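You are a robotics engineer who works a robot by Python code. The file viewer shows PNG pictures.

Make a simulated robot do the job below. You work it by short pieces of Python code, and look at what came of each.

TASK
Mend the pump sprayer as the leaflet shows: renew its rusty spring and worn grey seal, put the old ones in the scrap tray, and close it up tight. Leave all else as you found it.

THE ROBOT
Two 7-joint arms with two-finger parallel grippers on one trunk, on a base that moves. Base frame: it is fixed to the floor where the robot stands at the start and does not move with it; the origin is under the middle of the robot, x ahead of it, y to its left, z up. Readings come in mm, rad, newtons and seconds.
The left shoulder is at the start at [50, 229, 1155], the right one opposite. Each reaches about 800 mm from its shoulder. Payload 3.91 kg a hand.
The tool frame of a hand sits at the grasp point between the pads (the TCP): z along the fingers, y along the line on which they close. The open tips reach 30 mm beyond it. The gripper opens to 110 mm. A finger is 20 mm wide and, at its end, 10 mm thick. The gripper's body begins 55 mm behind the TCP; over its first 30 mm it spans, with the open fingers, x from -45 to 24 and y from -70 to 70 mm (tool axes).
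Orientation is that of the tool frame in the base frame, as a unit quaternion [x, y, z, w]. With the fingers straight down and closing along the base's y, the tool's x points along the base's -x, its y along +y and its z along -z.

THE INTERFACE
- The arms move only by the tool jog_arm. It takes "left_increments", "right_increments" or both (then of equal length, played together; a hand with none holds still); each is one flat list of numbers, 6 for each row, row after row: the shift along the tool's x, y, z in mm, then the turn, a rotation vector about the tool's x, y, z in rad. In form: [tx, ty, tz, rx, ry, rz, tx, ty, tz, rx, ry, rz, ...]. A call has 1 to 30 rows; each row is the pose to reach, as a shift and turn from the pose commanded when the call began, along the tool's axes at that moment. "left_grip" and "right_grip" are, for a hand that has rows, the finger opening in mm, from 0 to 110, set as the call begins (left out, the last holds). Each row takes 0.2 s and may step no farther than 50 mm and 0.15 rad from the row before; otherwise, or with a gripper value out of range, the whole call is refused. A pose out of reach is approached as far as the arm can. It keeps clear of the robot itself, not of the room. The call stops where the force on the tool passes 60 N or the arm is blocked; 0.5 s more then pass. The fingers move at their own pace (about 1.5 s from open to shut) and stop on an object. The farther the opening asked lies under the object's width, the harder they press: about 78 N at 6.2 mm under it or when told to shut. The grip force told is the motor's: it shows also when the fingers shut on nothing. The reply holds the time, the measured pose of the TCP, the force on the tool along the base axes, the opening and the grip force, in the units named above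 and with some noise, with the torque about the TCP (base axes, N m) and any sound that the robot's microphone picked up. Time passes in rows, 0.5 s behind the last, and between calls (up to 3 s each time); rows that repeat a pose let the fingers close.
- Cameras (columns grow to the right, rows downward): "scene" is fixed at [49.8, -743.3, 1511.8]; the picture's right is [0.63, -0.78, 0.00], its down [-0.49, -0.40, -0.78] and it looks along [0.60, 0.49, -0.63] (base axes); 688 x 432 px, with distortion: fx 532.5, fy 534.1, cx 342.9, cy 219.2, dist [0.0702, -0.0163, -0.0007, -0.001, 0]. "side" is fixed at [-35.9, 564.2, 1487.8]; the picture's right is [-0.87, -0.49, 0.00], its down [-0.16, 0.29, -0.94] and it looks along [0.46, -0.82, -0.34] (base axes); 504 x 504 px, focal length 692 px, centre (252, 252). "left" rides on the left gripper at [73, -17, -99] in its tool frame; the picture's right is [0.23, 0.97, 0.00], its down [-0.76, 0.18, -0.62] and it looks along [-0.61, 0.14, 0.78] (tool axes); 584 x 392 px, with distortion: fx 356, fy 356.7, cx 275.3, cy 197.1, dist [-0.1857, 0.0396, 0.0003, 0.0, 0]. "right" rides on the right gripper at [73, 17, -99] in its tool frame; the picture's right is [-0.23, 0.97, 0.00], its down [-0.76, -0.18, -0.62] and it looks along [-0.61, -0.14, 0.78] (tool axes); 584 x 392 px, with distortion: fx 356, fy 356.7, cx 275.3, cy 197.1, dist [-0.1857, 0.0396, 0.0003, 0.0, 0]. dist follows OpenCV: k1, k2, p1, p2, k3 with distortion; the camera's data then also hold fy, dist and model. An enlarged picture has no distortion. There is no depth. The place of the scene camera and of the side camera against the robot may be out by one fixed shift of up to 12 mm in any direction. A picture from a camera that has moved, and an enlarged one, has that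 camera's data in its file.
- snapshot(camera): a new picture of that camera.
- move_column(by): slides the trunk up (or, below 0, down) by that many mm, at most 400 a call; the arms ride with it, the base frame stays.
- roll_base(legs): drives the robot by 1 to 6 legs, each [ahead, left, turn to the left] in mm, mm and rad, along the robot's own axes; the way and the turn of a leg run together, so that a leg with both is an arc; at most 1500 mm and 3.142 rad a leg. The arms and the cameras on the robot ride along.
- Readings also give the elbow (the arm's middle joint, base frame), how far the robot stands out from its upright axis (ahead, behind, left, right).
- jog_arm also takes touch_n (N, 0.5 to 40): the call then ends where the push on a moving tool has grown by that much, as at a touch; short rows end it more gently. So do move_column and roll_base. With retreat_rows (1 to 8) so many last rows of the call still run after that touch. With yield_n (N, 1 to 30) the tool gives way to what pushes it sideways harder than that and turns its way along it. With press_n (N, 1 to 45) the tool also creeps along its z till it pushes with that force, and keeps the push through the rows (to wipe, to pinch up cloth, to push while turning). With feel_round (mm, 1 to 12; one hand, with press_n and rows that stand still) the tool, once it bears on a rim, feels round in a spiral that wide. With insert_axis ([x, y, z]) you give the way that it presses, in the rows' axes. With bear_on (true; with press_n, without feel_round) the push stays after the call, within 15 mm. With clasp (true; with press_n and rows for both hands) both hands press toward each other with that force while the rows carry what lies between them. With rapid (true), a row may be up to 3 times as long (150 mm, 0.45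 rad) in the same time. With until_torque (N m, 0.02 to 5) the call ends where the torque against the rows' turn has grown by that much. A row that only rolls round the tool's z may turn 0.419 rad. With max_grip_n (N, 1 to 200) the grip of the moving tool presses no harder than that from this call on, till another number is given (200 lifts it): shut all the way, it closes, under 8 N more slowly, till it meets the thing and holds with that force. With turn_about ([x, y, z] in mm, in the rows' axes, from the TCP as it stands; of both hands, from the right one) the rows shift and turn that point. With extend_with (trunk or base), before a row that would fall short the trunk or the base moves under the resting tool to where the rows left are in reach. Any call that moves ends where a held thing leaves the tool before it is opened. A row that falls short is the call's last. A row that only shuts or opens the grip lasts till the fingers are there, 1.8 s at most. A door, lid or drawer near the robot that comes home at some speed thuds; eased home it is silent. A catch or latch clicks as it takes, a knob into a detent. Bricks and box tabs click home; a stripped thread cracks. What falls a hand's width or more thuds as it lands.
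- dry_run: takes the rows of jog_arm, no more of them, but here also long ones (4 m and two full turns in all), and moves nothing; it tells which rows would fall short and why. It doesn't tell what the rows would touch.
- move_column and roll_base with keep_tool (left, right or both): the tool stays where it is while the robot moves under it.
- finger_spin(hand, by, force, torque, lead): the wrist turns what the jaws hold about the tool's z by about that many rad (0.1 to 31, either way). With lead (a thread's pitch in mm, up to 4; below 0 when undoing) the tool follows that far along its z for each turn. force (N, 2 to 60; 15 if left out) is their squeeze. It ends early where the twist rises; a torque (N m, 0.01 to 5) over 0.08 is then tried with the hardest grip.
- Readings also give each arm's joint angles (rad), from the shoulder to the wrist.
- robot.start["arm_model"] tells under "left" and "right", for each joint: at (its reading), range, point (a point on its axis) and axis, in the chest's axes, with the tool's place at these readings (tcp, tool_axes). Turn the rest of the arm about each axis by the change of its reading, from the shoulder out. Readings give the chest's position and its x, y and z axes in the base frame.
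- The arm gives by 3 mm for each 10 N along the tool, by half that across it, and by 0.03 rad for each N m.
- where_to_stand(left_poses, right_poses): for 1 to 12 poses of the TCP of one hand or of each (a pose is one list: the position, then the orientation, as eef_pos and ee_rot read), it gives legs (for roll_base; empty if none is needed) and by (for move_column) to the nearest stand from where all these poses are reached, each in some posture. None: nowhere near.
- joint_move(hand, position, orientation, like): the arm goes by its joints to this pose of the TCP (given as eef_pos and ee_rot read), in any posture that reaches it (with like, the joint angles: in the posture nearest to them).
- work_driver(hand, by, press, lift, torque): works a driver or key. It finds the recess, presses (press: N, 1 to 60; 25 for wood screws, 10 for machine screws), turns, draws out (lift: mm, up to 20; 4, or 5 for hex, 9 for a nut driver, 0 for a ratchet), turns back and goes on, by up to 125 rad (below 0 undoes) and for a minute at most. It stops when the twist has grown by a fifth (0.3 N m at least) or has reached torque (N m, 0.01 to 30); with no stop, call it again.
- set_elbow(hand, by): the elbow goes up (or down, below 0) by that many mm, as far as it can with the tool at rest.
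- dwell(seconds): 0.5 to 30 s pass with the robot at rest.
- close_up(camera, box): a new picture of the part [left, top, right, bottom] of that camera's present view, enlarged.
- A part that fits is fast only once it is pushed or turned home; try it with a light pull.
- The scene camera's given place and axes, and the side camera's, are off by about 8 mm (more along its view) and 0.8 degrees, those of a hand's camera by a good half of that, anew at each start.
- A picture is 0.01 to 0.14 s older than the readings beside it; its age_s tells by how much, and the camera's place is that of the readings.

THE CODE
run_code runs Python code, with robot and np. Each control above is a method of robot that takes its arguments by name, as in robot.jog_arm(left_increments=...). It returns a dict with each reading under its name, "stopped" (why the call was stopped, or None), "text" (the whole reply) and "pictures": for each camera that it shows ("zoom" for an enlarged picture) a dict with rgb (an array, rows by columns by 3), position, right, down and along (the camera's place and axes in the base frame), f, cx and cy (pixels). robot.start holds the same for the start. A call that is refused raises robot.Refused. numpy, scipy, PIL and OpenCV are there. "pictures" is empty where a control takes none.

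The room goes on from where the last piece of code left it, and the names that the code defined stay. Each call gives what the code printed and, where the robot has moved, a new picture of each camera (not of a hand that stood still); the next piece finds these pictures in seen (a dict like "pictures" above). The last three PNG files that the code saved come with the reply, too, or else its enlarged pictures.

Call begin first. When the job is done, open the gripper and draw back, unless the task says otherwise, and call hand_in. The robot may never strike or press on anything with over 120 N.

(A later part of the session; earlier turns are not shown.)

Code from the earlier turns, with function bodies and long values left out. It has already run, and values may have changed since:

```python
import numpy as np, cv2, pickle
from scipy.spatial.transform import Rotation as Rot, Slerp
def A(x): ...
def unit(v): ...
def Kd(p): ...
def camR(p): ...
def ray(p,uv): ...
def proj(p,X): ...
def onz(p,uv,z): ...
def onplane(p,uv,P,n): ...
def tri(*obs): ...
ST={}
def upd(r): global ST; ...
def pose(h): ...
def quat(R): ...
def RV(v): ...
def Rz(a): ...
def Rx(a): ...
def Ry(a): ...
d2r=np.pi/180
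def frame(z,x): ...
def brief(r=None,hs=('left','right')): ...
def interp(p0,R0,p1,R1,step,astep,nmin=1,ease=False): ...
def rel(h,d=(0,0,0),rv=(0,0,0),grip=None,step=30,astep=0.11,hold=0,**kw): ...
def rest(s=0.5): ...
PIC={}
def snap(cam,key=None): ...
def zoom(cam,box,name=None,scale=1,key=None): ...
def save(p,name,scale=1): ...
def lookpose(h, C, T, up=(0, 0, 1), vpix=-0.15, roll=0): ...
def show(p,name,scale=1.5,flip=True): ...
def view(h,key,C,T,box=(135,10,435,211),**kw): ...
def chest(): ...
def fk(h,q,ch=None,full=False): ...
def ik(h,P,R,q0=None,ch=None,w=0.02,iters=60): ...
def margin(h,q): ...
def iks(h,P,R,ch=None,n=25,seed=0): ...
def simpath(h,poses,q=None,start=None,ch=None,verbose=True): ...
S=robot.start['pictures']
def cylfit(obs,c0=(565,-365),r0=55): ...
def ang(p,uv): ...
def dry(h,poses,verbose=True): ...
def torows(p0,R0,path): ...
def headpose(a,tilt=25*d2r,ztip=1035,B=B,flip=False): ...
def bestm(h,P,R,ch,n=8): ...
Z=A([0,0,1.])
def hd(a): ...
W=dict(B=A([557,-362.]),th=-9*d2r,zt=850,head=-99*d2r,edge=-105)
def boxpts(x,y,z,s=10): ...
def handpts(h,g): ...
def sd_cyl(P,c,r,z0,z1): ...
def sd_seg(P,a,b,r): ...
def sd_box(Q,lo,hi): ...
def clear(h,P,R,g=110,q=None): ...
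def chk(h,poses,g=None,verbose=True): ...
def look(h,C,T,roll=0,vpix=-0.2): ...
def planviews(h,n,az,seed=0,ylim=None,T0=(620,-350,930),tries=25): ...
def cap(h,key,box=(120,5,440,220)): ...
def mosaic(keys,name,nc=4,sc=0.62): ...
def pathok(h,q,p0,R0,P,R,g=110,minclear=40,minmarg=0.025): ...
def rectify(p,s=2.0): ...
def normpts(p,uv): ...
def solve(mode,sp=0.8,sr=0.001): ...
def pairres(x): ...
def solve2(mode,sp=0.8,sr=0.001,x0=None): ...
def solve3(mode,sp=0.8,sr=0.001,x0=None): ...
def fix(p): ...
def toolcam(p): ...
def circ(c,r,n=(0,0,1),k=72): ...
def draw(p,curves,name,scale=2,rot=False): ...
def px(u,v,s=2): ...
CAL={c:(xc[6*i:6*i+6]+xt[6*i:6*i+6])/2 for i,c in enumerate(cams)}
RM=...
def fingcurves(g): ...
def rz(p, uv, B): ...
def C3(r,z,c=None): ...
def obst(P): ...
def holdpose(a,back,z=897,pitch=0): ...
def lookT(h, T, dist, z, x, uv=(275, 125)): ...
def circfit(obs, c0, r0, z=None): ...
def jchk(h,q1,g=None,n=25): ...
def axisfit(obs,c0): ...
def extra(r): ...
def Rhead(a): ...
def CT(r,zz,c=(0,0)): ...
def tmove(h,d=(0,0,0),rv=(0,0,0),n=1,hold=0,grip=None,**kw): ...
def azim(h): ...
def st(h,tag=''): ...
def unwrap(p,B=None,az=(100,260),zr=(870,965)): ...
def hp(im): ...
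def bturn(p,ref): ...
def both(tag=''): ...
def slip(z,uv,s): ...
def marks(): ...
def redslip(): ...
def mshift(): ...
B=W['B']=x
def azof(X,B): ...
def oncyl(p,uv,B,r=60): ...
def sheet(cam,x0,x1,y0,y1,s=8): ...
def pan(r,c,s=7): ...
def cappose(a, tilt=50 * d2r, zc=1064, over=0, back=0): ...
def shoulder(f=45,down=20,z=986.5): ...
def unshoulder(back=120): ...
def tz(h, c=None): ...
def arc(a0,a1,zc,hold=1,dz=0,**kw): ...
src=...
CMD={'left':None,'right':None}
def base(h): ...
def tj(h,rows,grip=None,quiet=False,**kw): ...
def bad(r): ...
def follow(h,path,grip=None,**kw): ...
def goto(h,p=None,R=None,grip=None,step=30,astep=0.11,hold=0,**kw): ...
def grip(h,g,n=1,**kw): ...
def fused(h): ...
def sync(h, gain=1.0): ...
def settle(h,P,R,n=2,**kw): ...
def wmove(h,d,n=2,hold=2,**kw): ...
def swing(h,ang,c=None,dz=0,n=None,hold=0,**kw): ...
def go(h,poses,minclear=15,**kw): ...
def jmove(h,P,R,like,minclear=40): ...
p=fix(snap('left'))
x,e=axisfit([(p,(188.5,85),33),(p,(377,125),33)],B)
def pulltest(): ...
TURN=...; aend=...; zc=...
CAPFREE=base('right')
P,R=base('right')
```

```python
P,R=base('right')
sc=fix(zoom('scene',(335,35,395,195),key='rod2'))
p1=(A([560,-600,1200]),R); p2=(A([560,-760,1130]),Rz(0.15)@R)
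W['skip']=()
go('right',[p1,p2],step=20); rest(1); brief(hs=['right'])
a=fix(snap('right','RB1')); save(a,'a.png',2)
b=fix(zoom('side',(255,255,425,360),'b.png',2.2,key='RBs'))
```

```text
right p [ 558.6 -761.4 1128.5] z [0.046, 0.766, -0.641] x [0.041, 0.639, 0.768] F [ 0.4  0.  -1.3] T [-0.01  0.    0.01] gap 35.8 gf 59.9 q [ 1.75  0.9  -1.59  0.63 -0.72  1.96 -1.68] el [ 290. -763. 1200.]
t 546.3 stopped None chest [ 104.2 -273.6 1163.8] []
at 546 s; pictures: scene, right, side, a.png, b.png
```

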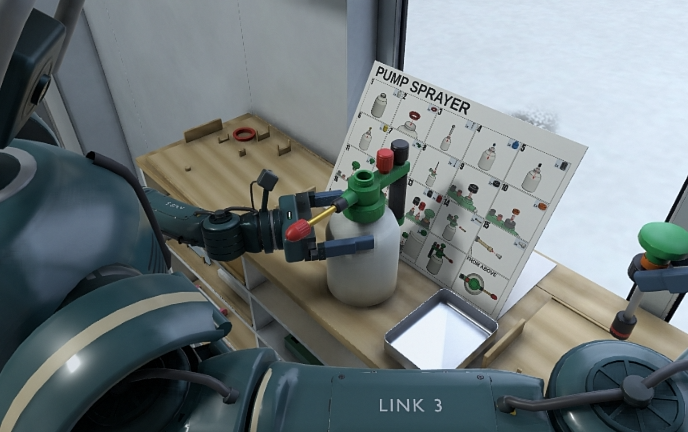

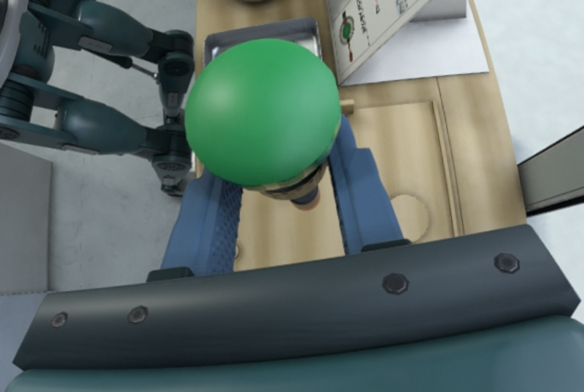

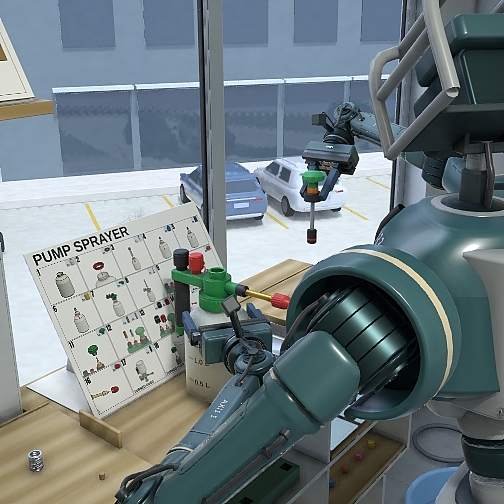

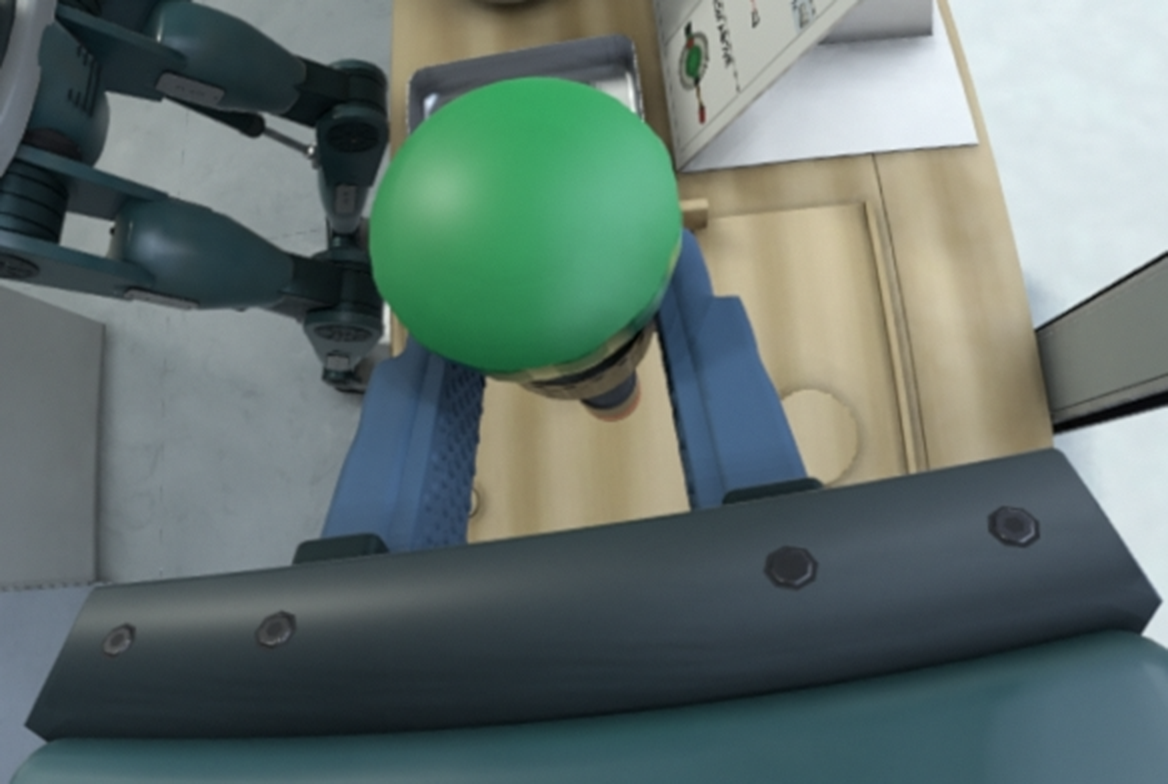

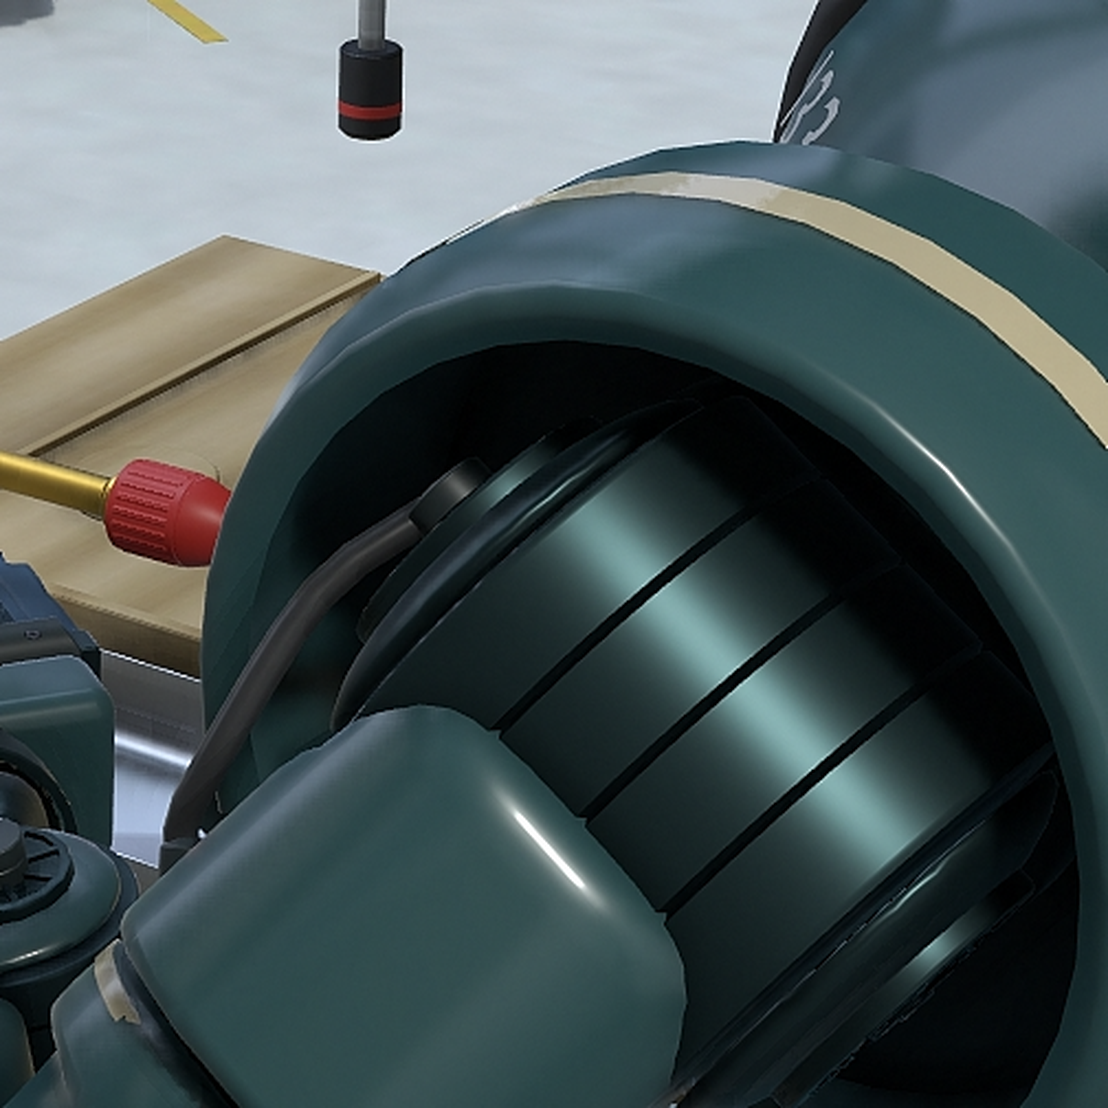

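```python
src=r'''
def ortho(p,x0,x1,y0,y1,z=845,s=1.5,grid=50):
    # up = +x, left = +y
    X,Y=np.meshgrid(np.arange(x1,x0,-1/s),np.arange(y1,y0,-1/s),indexing='ij'); P=np.stack([X,Y,X*0+z],-1)
    uv=proj(p,P.reshape(-1,3)).reshape(*X.shape,2).astype(np.float32)
    c=(P-p['position'])@camR(p); uv[(c[...,2]<10)|(np.hypot(c[...,0],c[...,1])/c[...,2]>1.3)]=-10
    im=cv2.remap(p['rgb'],uv[...,0],uv[...,1],cv2.INTER_CUBIC).copy()
    if grid:
        for x in np.arange(np.ceil(x0/grid)*grid,x1,grid):
            r=int((x1-x)*s); im[r,::4]=255; cv2.putText(im,'%d'%x,(2,r-2),0,0.4,(255,255,0),1)
        for y in np.arange(np.ceil(y0/grid)*grid,y1,grid):
            c=min(int((y1-y)*s),im.shape[1]-1); im[::4,c]=255; cv2.putText(im,'%d'%y,(c+2,12),0,0.4,(255,255,0),1)
    return im
'''
open('h20.py','w').write(src); exec(src)
sr=fix(dict(S['right'],cam='right')); ss=fix(dict(S['side'],cam='side')); s0=fix(PIC['S0'])
bx=(380,720,-1040,-440)
save(np.vstack([ortho(sr,*bx),ortho(s0,*bx)]),'a.png')
def sd(u,v): return (240+u/5.305-.5,220+v/5.305-.5)
for n,uv in[('A',(463,440)),('A',(531,458)),('B',(543,392)),('B',(609,408)),('small',(371,520)),('small',(408,529)),('wide',(348,575)),('ring1',(480,611)),('ring2',(620,517)),('ring3',(751,427))]:
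    print(n,onz(ss,sd(*uv),845))
```

```text
A [ 545.05 -801.92  845.  ]
A [ 511.6  -798.32  845.  ]
B [ 535.57 -868.86  845.  ]
B [ 502.81 -866.03  845.  ]
small [ 544.67 -707.31  845.  ]
small [ 527.58 -706.71  845.  ]
wide [ 530.32 -655.26  845.  ]
ring1 [ 471.01 -651.04  845.  ]
ring2 [ 455.68 -760.14  845.  ]
ring3 [ 440.44 -876.27  845.  ]
at 546 s; pictures: a.png
```

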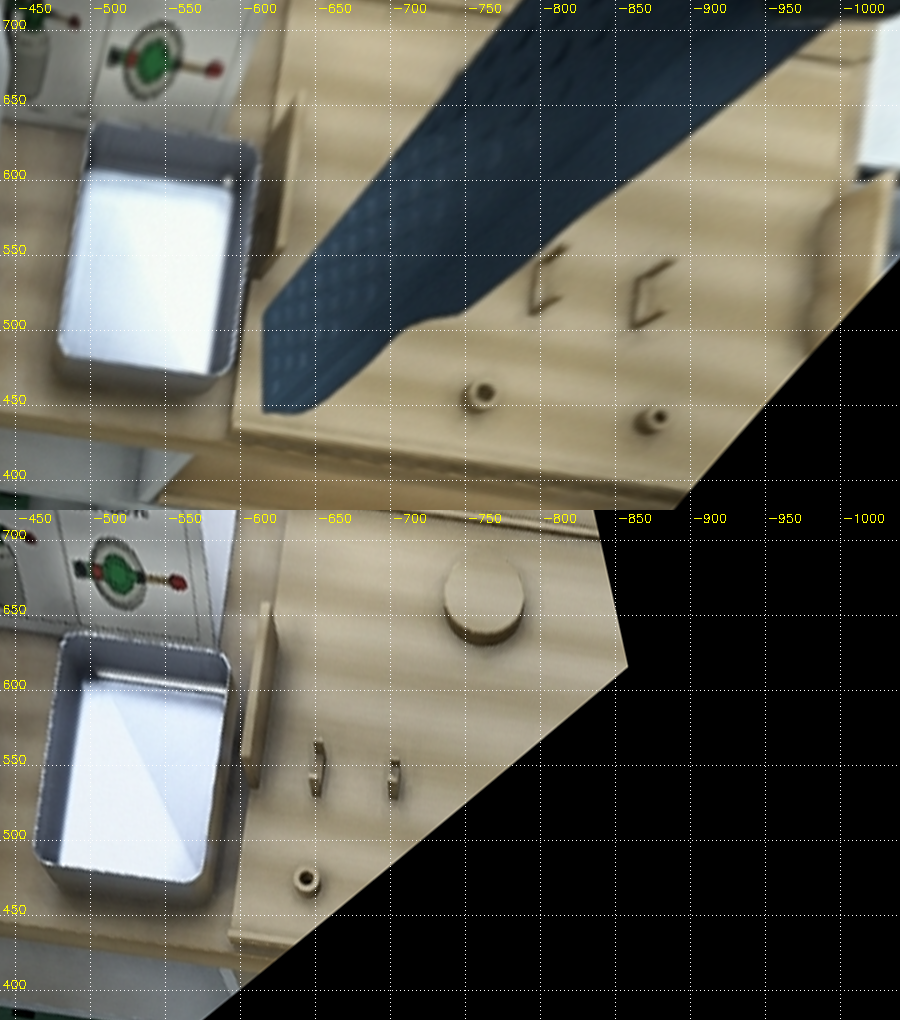

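```python
src=r'''
U=hd(-7.7*d2r); Vv=hd(82.3*d2r)
CAPT=A([-3.8,0,28.2])
def rodpose(c,phi,V=None,ct=None):
    V=Vv if V is None else V; phi=phi*d2r; k=V*np.cos(phi)+Z*np.sin(phi); n=-V*np.sin(phi)+Z*np.cos(phi); t=50*d2r
    R=frame(-(k*np.cos(t)+n*np.sin(t)),k*np.sin(t)-n*np.cos(t)); return A(c)-R@(CAPT if ct is None else ct),R
'''
open('h21.py','w').write(src); exec(src)
path=[rodpose((585,-735,1040),70),rodpose((595,-725,985),45),rodpose((595,-720,960),25)]
chk('right',path+[rodpose((590,-850,930),20),rodpose((590,-850,866),4)]); dry('right',path+[rodpose((590,-850,930),20),rodpose((590,-850,866),4)])
go('right',path,step=12,astep=0.06); rest(1); brief(hs=['right'])
s=fix(zoom('scene',(520,220,688,420),'a.png',1.5))
```

```text
chk [ 584. -746. 1066.] clear 162 fing/leaf ikerr 0 [ 1.77  0.93 -1.7   0.92 -0.97  1.67 -1.55]
  chk [ 595. -724. 1013.] clear 123 cam/leaf ikerr 0 [ 1.81  0.87 -1.86  1.18 -1.31  1.51 -1.3 ]
  chk [ 596. -709.  986.] clear 83 cam/leaf ikerr 0 [ 1.83  0.77 -1.99  1.32 -1.56  1.52 -1.07]
  chk [ 592. -837.  955.] clear 76 fing/table ikerr 0 [ 1.75  0.82 -2.05  1.04 -1.63  1.4  -1.37]
  chk [ 593. -831.  887.] clear 8 fing/table ikerr 0 [ 1.63  0.71 -2.18  1.06 -1.85  1.33 -1.1 ]
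dry: every row is in reach
right p [ 595.6 -709.5  984.5] z [-0.037, -0.256, -0.966] x [0.133, 0.957, -0.259] F [-0.1 -0.1 -0.5] T [ 0.   -0.04  0.01] gap 35.8 gf 59.7 q [ 1.85  0.76 -2.03  1.32 -1.54  1.5  -1.06] el [ 320. -740. 1219.]
t 552.6 stopped None chest [ 104.3 -275.  1164.3] []
at 553 s; pictures: scene, right, side, a.png
```

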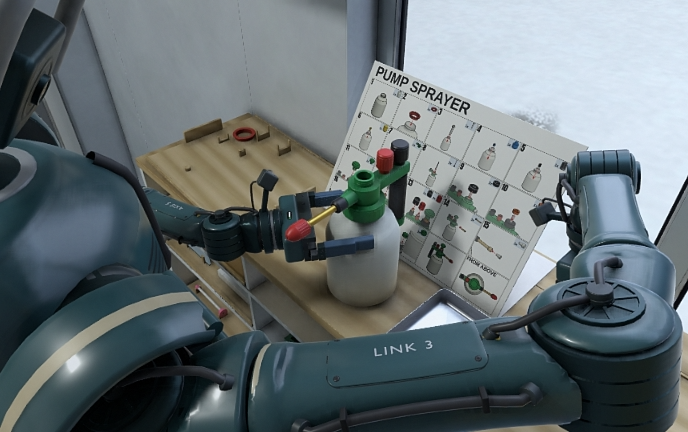

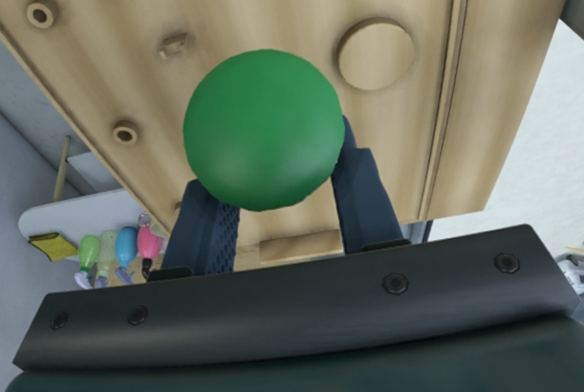

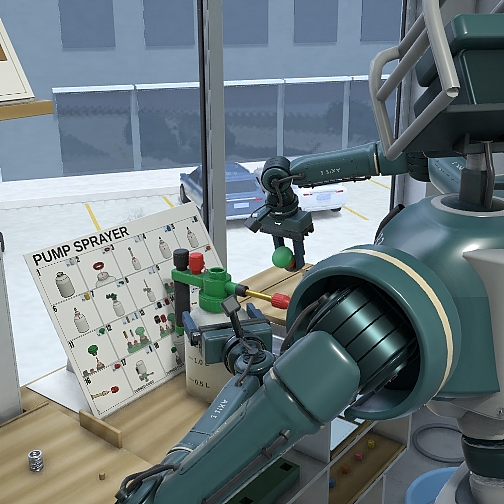

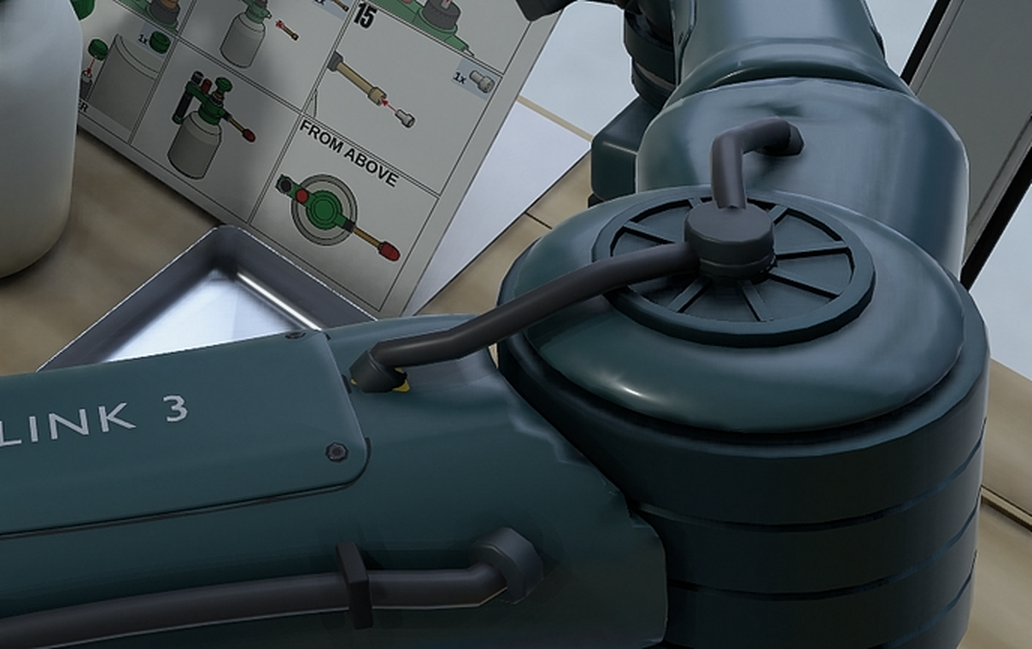

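```python
go('right',[rodpose((588,-845,935),15),rodpose((588,-845,890),5)],step=15,astep=0.06); 
settle('right',*rodpose((588,-845,880),5),n=1,step=5)
r=goto('right',*rodpose((588,-845,862),5),step=1,touch_n=2); rest(); brief(hs=['right'])
P,R=pose('right'); print('cap centre',P+R@CAPT)
save(snap('right'),'a.png',1.5)
```

```text
! right ["stopped in row 16 (right hand): the force on the tool changed by as much as was asked; the commanded pose now lies on the row's line, as far along as the tool got"]
right p [ 592.2 -825.3  885.8] z [-0.078, -0.57, -0.818] x [0.107, 0.811, -0.576] F [1.5 0.  0.7] T [-0.01 -0.05  0.06] gap 35.8 gf 59.6 q [ 1.65  0.72 -2.18  1.1  -1.84  1.35 -1.1 ] el [ 336. -733. 1168.]
t 562.6 stopped None chest [ 105.9 -273.1 1160. ] []
cap centre [ 589.59 -844.47  864.93]
at 563 s; pictures: scene, right, left, side, a.png
```

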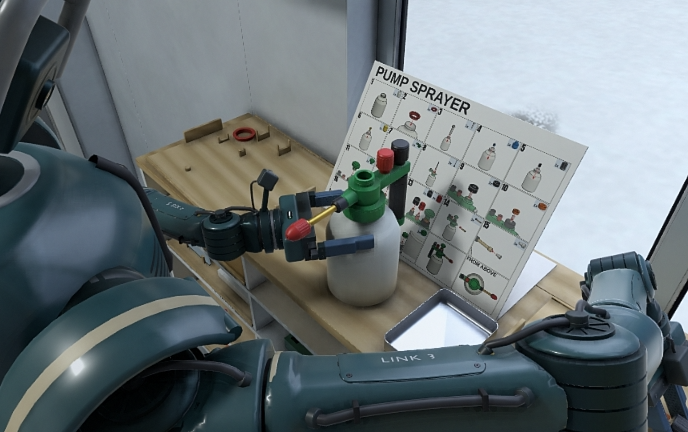

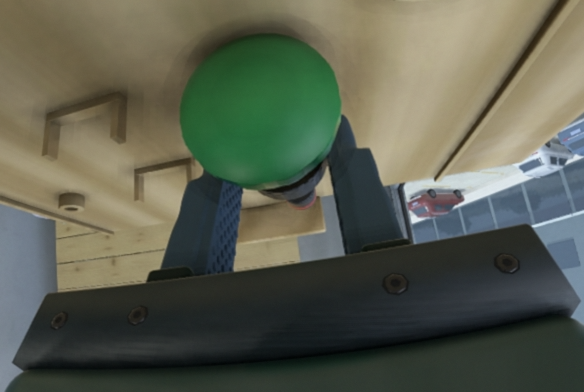

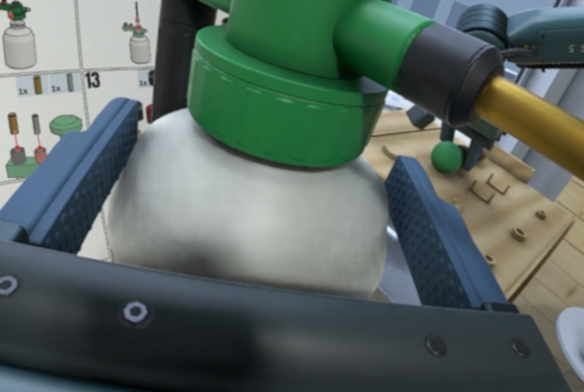

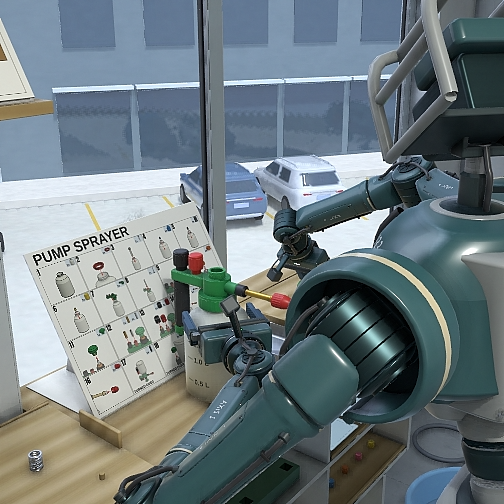

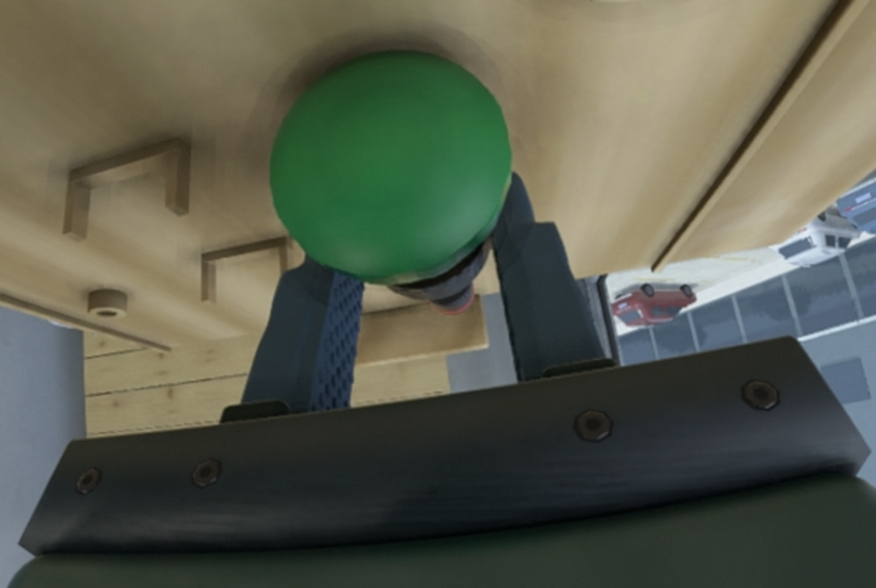

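```python
RODPUT=pose('right')
grip('right',41,n=5,max_grip_n=6); rest(1); grip('right',54,n=4); rest(1.5); i1=snap('right')['rgb']
tmove('right',(0,0,-70),n=7,hold=1); rest(2); i2=snap('right')['rgb']
save(np.hstack([i1,i2]),'a.png')
go('right',[(A([560,-800,1020]),frame((0.1,-0.1,-1),hd(110*d2r)))],grip=110,max_grip_n=200); rest(); cap('right','RB2'); save(PIC['RB2'],'b.png',1.5)
```

```text
RB2 cam-in-tool [ 73.17  15.88 -98.42] cam-in-fk [ 72.36  16.15 -97.84] rot [-1.19  3.78  2.2 ]
at 575 s; pictures: scene, right, side, a.png, b.png
```

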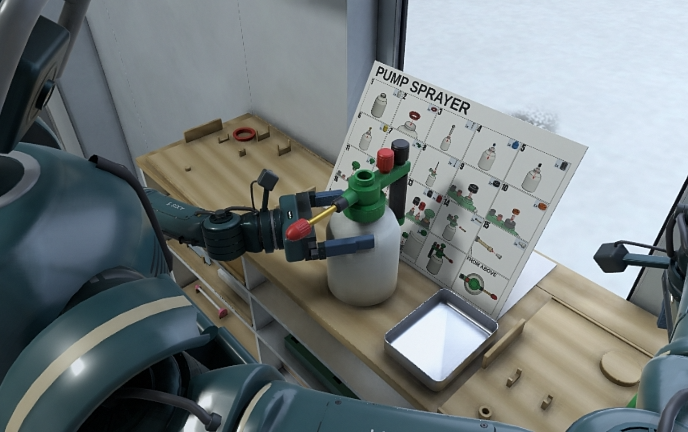

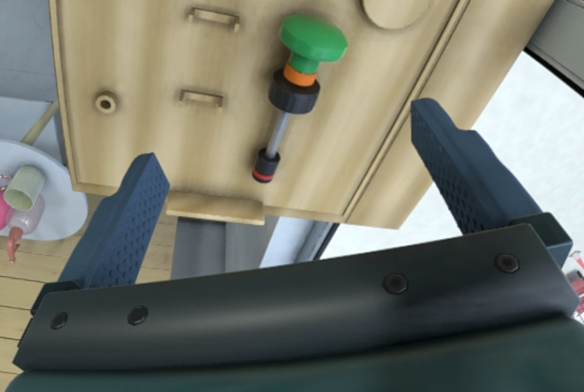

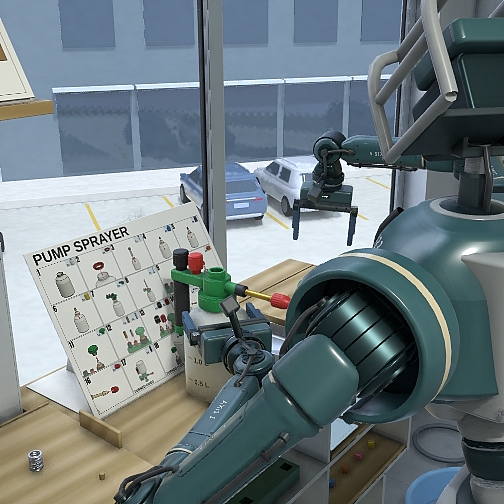

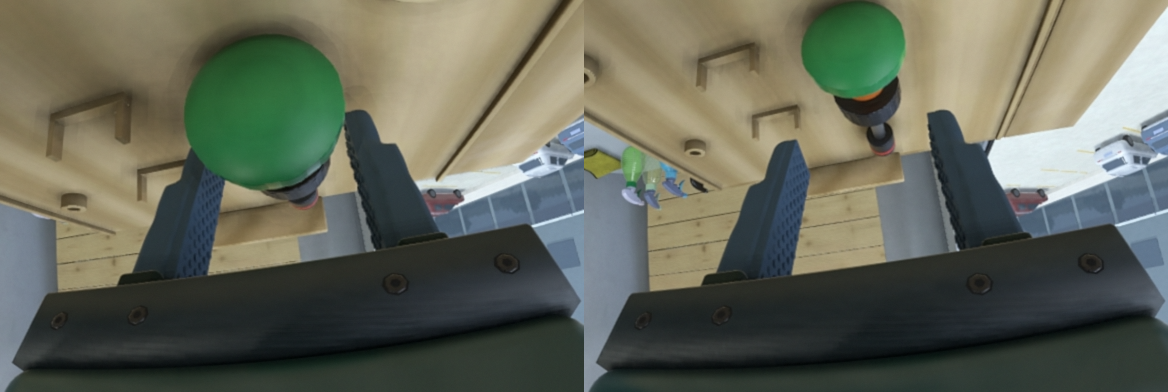

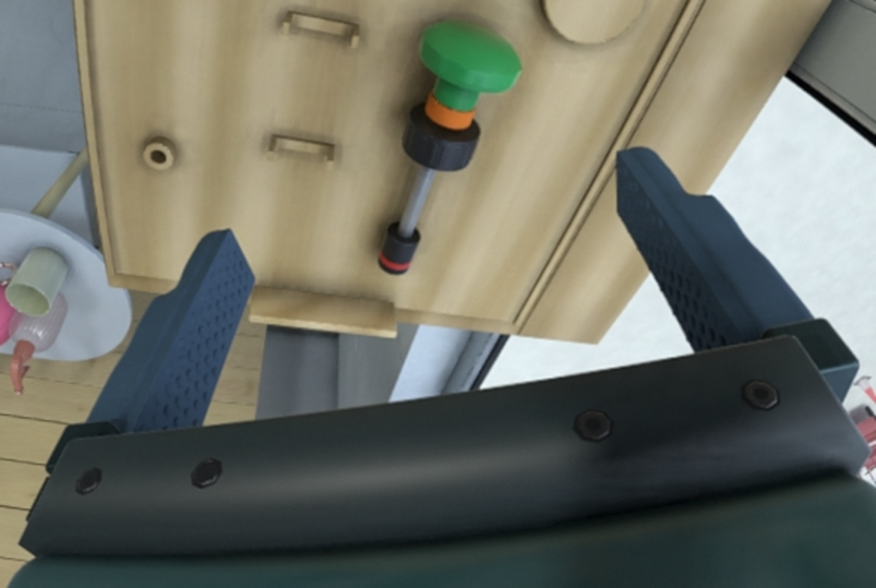

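```python
def lookdown(h,C,az,tilt=28):
    # camera at C, looking straight down through the upper part of the picture; tool x toward az
    l=hd(az*d2r); t=tilt*d2r; R=frame(l*np.sin(t)-Z*np.cos(t),l)
    m=CAL[h]; c=A([73,17 if h=='right' else -17,-99.])+RM[h]@m[:3]
    return A(C)-R@c,R
W['skip']=('knob',)
v=lookdown('right',(B[0],B[1],1270),40)
go('right',[(A([520,-600,1160]),frame((0.2,0.1,-1),hd(60*d2r))),v]); settle('right',*v,n=1); rest()
p=fix(snap('right')); uv=proj(p,[*B,1000]); print(uv)
z=fix(zoom('right',(uv[0]-60,uv[1]-40,uv[0]+60,uv[1]+40),key='bore')); 
im=(255*(z['rgb']/255.)**0.5).astype(np.uint8); save(im,'a.png',1.6)
```

```text
[312.48 123.1 ]
at 581 s; pictures: scene, right, side, a.png
```

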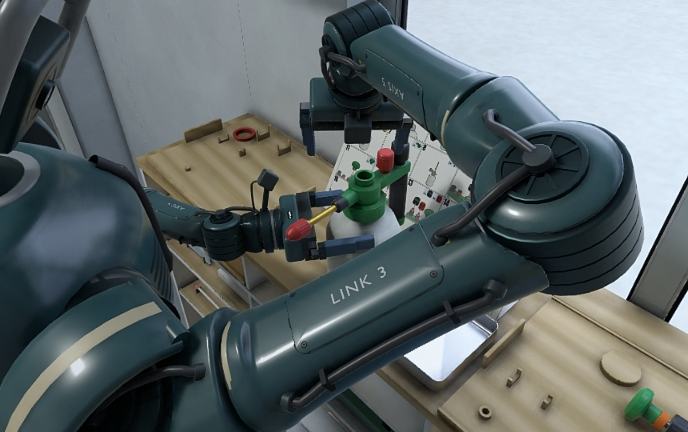

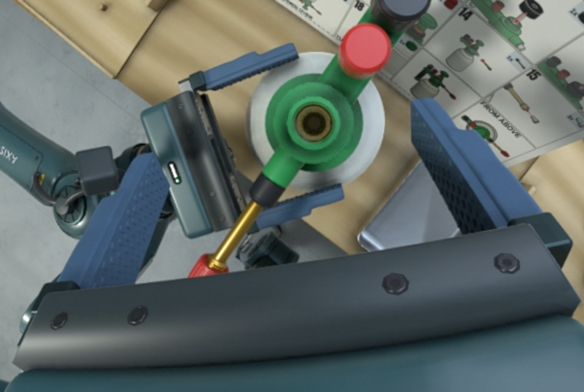

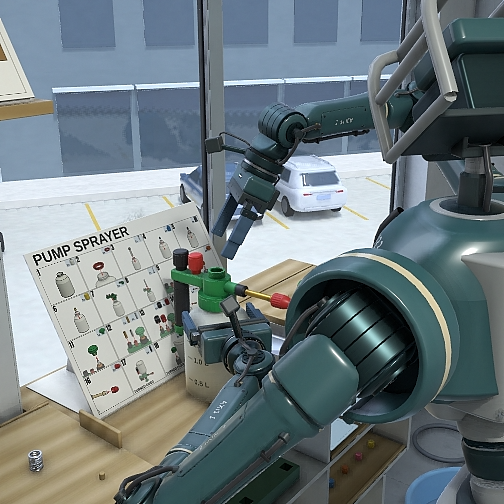

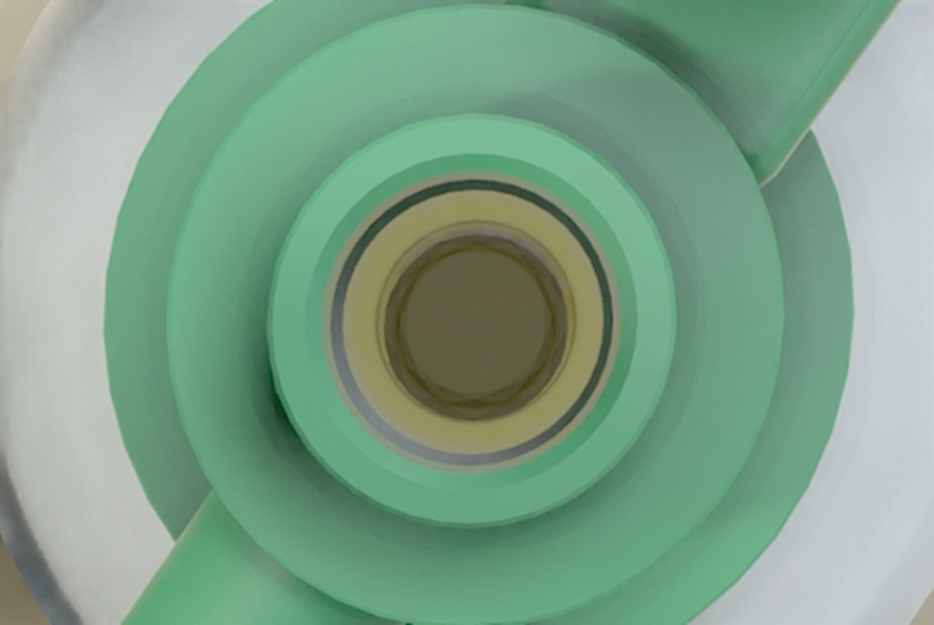

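```python
X=onz(z,px(472,319,1.6),1065); print(X); X2=onz(z,px(479,325,1.6),1028); print(X2)
B=W['B']=(X[:2]+X2[:2])/2
p=fix(snap('right')); Xl=onz(p,(215,262),1042.5); ah=azof(Xl,B); print(ah); W['head']=ah*d2r
at=(ah-180)*d2r
go('right',[(A([*B,1150]),Rhead(at))],grip=84,minclear=5); settle('right',A([*B,1100]),Rhead(at),step=15)
goto('right',A([*B,1043]),Rhead(at),step=4,touch_n=3); rest(); both()
grip('right',0,n=7,max_grip_n=20); grip('right',0,n=3,max_grip_n=200); rest(); both()
M0,_=marks(); HA0=azim('right')
for i in range(8):
    tmove('right',rv=(0,0,-0.02),n=1,hold=3); both('bottle %.1f'%mshift())
    if abs(ST['right_wrist_torque'][2])>1.15: break
```

```text
[ 562.75 -365.07 1065.  ]
[ 562.51 -365.73 1028.  ]
173.60805349520766
 r p [ 562.2 -364.9 1042.4] az -6.4 F [-0.3  1.5  0.2] T [-0.02  0.    0.01] gap 83.9 gf 0.0 q7 1.086
      left F [-0.1 -0.4  3.1] T [-0.11 -0.06 -0.03] 103.3 45.5 [ 544.9 -347.4  987.4]
 r p [ 564.1 -365.3 1042.5] az -6.4 F [ 0.1  2.3 -0.6] T [-0.06  0.03  0.  ] gap 65.1 gf 74.8 q7 1.084
      left F [ 0.2 -2.5  2.9] T [-0.07 -0.01 -0.05] 103.3 45.1 [ 544.5 -347.7  987.4]
bottle 0.5 r p [ 564.1 -365.4 1042.5] az -6.1 F [-1.2  3.   1.6] T [-0.09  0.02 -0.31] gap 65.1 gf 74.8 q7 1.079
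      left F [ 0.6 -1.6  3. ] T [-0.12  0.    0.19] 103.3 44.9 [ 544.3 -347.9  987.3]
bottle 1.0 r p [ 564.1 -365.3 1042.4] az -5.4 F [-0.5  1.9 -0.3] T [-0.01 -0.03 -0.69] gap 65.1 gf 75.1 q7 1.07
      left F [-1.3 -2.4  2.4] T [-0.08  0.01  0.49] 103.3 45.1 [ 544.2 -348.1  987.3]
bottle 1.2 r p [ 564.1 -365.  1042.5] az -4.8 F [1.7 2.8 0.1] T [-0.02  0.03 -1.  ] gap 65.1 gf 75.0 q7 1.061
      left F [-2.  -4.   2.5] T [-0.09 -0.04  0.83] 103.3 45.4 [ 544.1 -347.9  987.3]
bottle 2.0 r p [ 564.  -364.8 1042.5] az -4.2 F [2.1 3.6 0.8] T [-0.06  0.02 -1.3 ] gap 65.1 gf 74.9 q7 1.052
      left F [-2.9 -4.8  4.8] T [-0.07 -0.03  1.13] 103.3 45.0 [ 543.9 -347.5  987. ]
at 598 s; pictures: scene, right, side, 740_zoom.png, 742_zoom.png, 744_zoom.png
```

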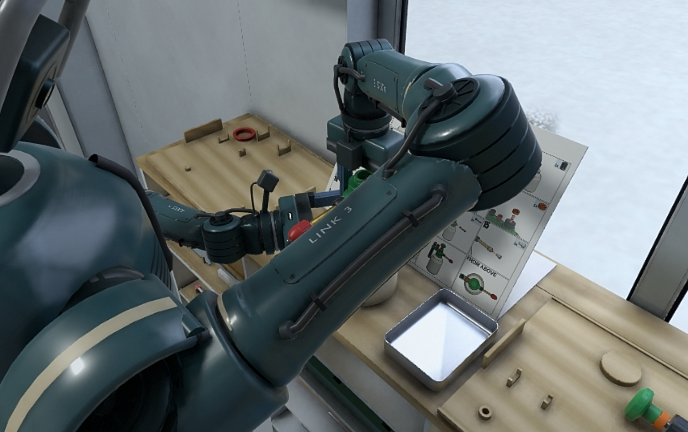

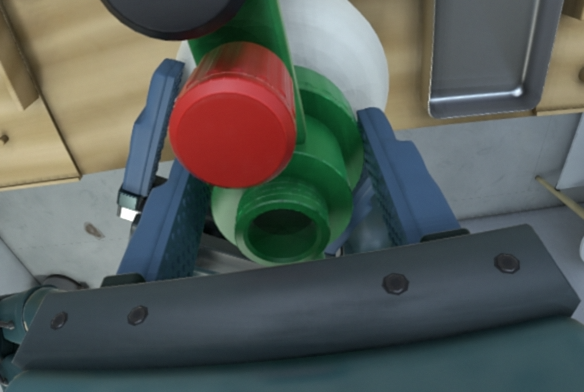

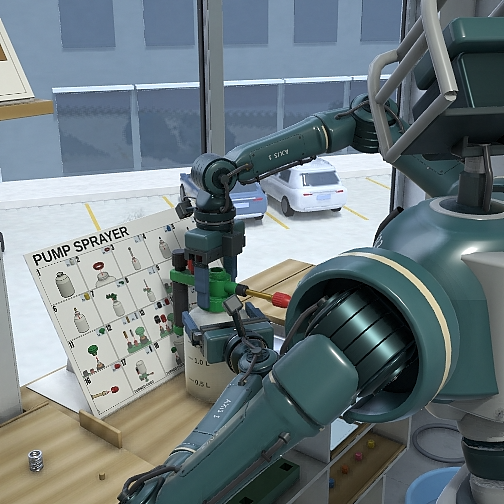

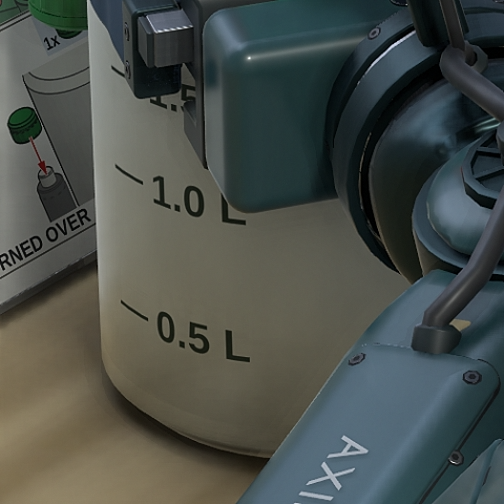

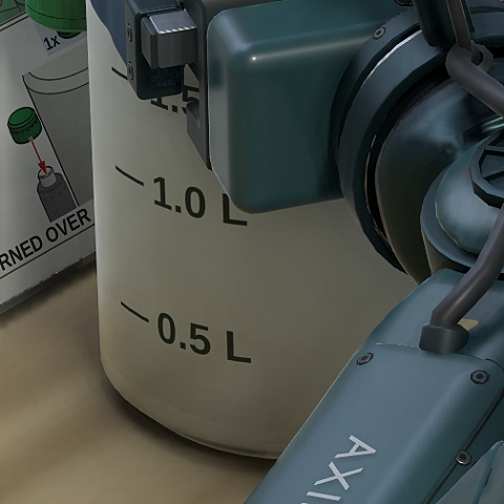

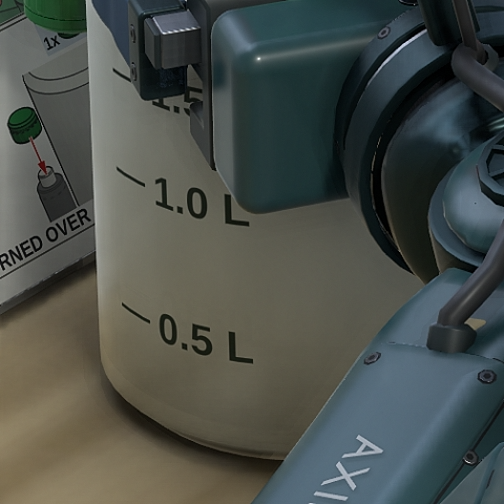

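```python
tmove('right',rv=(0,0,0.085),n=3,hold=3); both()
CMD['left']=None
for i in range(8):
    if ST['left_force'][2]>28: break
    tmove('left',(-3,0,0),n=2,hold=2)
both()
ims=[zoom('left',(170,20,410,200))['rgb']]
for i in range(8):
    tmove('right',(0,0,-2),n=2,hold=2); both()
    if ST['right_force'][2]<-28 or (i>2 and ST['right_force'][2]>-6): break
ims.append(zoom('left',(170,20,410,200))['rgb']); save(np.hstack(ims),'a.png')
```

```text
r p [ 564.5 -365.1 1042.4] az -6.3 F [-0.1  0.2 -0.3] T [ 0.02 -0.02  0.22] gap 65.1 gf 74.7 q7 1.087
      left F [ 1.  -0.3  2.8] T [-0.11 -0.03 -0.06] 103.3 45.2 [ 544.8 -347.8  986.3]
 r p [ 564.  -365.2 1042.4] az -6.7 F [ 2.4 -2.   0.3] T [0.   0.   0.13] gap 65.1 gf 74.7 q7 1.087
      left F [ 0.1  3.8 28.2] T [-0.35 -0.12 -0.03] 103.1 43.4 [ 544.8 -347.8  986.4]
 r p [ 563.9 -365.4 1042.4] az -6.7 F [ 3.   0.6 -3.9] T [ 0.04 -0.04  0.11] gap 65.1 gf 74.5 q7 1.087
      left F [-1.8  3.6 28.2] T [-0.34 -0.16 -0.07] 103.1 44.0 [ 544.7 -348.   986.4]
 r p [ 563.8 -365.5 1042.4] az -6.7 F [ 3.   0.8 -8.4] T [ 0.06 -0.11  0.08] gap 65.1 gf 74.2 q7 1.089
      left F [-1.5  2.7 26.8] T [-0.36 -0.15 -0.05] 103.1 44.0 [ 544.7 -348.1  986.4]
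 r p [ 563.9 -365.6 1042.4] az -6.7 F [  2.8  -1.6 -11.7] T [ 0.13 -0.11  0.08] gap 65.1 gf 74.9 q7 1.089
      left F [-2.6  3.8 27.9] T [-0.38 -0.16 -0.09] 103.1 43.3 [ 544.7 -348.2  986.4]
 r p [ 563.8 -366.3 1042.4] az -6.7 F [  4.5   0.5 -15.7] T [ 0.16 -0.2   0.03] gap 65.1 gf 74.2 q7 1.093
      left F [-3.6  3.9 28.2] T [-0.38 -0.25 -0.08] 103.1 43.8 [ 543.8 -348.7  986.4]
 r p [ 563.4 -366.4 1042.5] az -6.9 F [  5.7  -1.5 -19.2] T [ 0.12 -0.29  0.04] gap 65.1 gf 74.8 q7 1.096
      left F [-3.5  4.5 28.3] T [-0.34 -0.25 -0.09] 103.1 44.0 [ 543.5 -348.8  986.4]
 r p [ 563.8 -366.7 1042.4] az -6.9 F [  3.9  -1.6 -23.4] T [ 0.16 -0.31 -0.04] gap 65.1 gf 74.9 q7 1.094
      left F [-2.9  1.9 30.1] T [-0.37 -0.15 -0.07] 103.1 44.0 [ 543.7 -349.1  986.3]
 r p [ 563.7 -366.7 1042.4] az -6.9 F [  4.9  -0.5 -26.2] T [ 0.15 -0.37 -0.04] gap 65.1 gf 74.4 q7 1.094
      left F [-3.9  1.6 29.8] T [-0.34 -0.19 -0.09] 103.1 43.5 [ 543.6 -349.1  986.3]
 r p [ 564.2 -366.2 1042.6] az -6.8 F [  2.9   0.  -31.4] T [ 0.07 -0.38 -0.03] gap 65.1 gf 73.8 q7 1.087
      left F [-3.4  0.3 29.8] T [-0.46 -0.26 -0.02] 103.1 43.4 [ 543.2 -349.2  987.7]
at 611 s; pictures: scene, side, a.png
```

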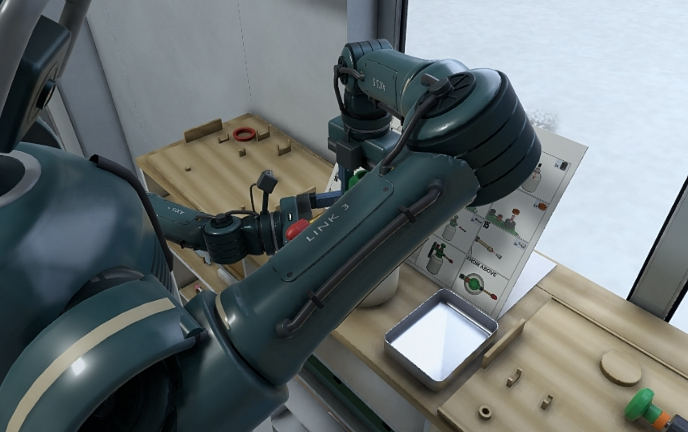

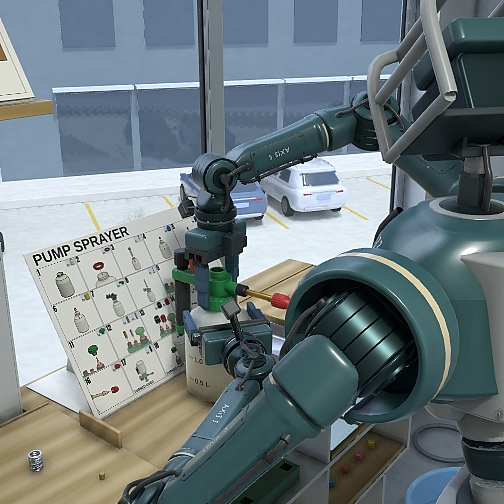

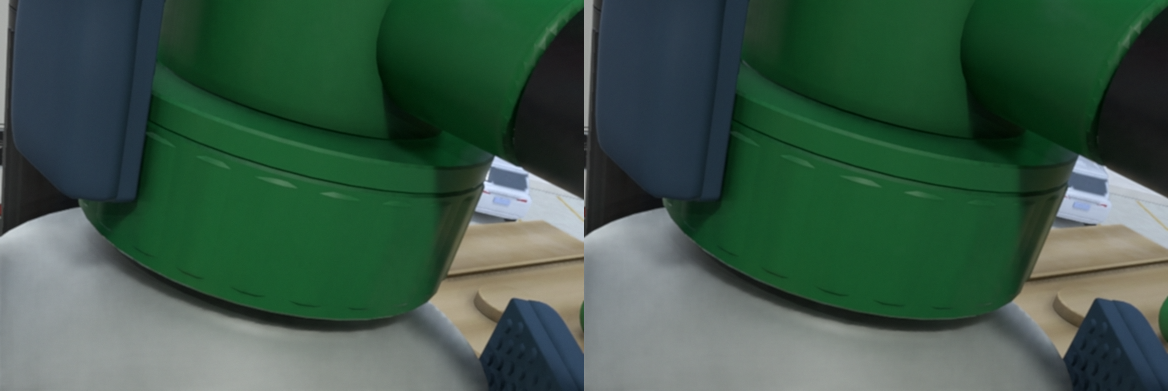

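```python
tmove('right',(0,0,16),n=5,hold=2); both()
for i in range(8):
    if ST['right_force'][2]>30: break
    tmove('right',(0,0,4),n=2,hold=2)
both(); M0,_=marks(); HA0=azim('right'); tot=0
for i in range(9):
    tmove('right',rv=(0,0,-0.02),n=1,hold=3); tot+=0.02; both('head %.1f bottle %.1f'%(azim('right')-HA0,mshift()))
    if abs(ST['right_wrist_torque'][2])>1.85: break
save(snap('right'),'a.png')
```

```text
r p [ 564.3 -366.6 1042.4] az -6.8 F [ 3.6 -4.  -0.4] T [-0.04  0.12  0.1 ] gap 65.1 gf 74.3 q7 1.082
      left F [-0.7 -0.3 29.9] T [-0.46 -0.21 -0.03] 103.1 42.8 [ 543.3 -349.5  987.6]
 r p [ 563.9 -366.  1042.2] az -6.7 F [-0.3 -7.3 35.7] T [-0.28  0.37  0.16] gap 65.1 gf 74.3 q7 1.082
      left F [ 3.7  0.  26.4] T [-0.51 -0.16 -0.13] 103.1 43.3 [ 542.9 -348.9  987.4]
head 0.2 bottle 0.0 r p [ 563.9 -366.  1042.2] az -6.4 F [-0.9 -5.6 35.1] T [-0.44  0.39 -0.28] gap 65.1 gf 74.9 q7 1.08
      left F [ 2.5  0.2 25.4] T [-0.48 -0.19 -0.03] 103.1 43.3 [ 542.9 -348.9  987.4]
head 0.7 bottle 0.2 r p [ 563.2 -365.7 1041.8] az -6.0 F [-1.8 -5.9 35.9] T [-0.25  0.2  -0.65] gap 65.1 gf 74.6 q7 1.073
      left F [ 2.6 -0.6 25.1] T [-0.51 -0.18  0.22] 103.1 44.0 [ 542.9 -348.7  987.4]
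head 1.0 bottle 0.5 r p [ 563.2 -365.6 1041.8] az -5.6 F [-2.1 -3.2 35.3] T [-0.44  0.37 -0.98] gap 65.1 gf 74.5 q7 1.066
      left F [ 2.6 -1.5 25.1] T [-0.49 -0.15  0.41] 103.1 43.9 [ 542.8 -348.7  987.4]
head 1.5 bottle 0.8 r p [ 563.3 -365.4 1041.8] az -5.2 F [-1.1 -0.3 34.1] T [-0.33  0.19 -1.42] gap 65.1 gf 74.3 q7 1.058
      left F [ 1.1 -2.3 25.4] T [-0.48 -0.13  0.74] 103.1 43.7 [ 543.5 -349.6  986.5]
head 2.0 bottle 1.0 r p [ 563.3 -365.2 1041.8] az -4.7 F [-2.3 -0.7 35. ] T [-0.36  0.18 -1.69] gap 65.1 gf 74.6 q7 1.051
      left F [ 0.7 -2.9 26. ] T [-0.51 -0.16  1.01] 103.1 44.1 [ 543.4 -349.5  986.5]
head 2.3 bottle 1.2 r p [ 562.4 -365.1 1042.9] az -4.4 F [-1.1 -1.3 34.3] T [-0.34  0.2  -1.92] gap 65.1 gf 74.8 q7 1.042
      left F [ 0.6 -2.7 25.3] T [-0.53 -0.22  1.23] 103.1 43.7 [ 543.4 -349.5  986.5]
at 623 s; pictures: scene, left, side, a.png
```

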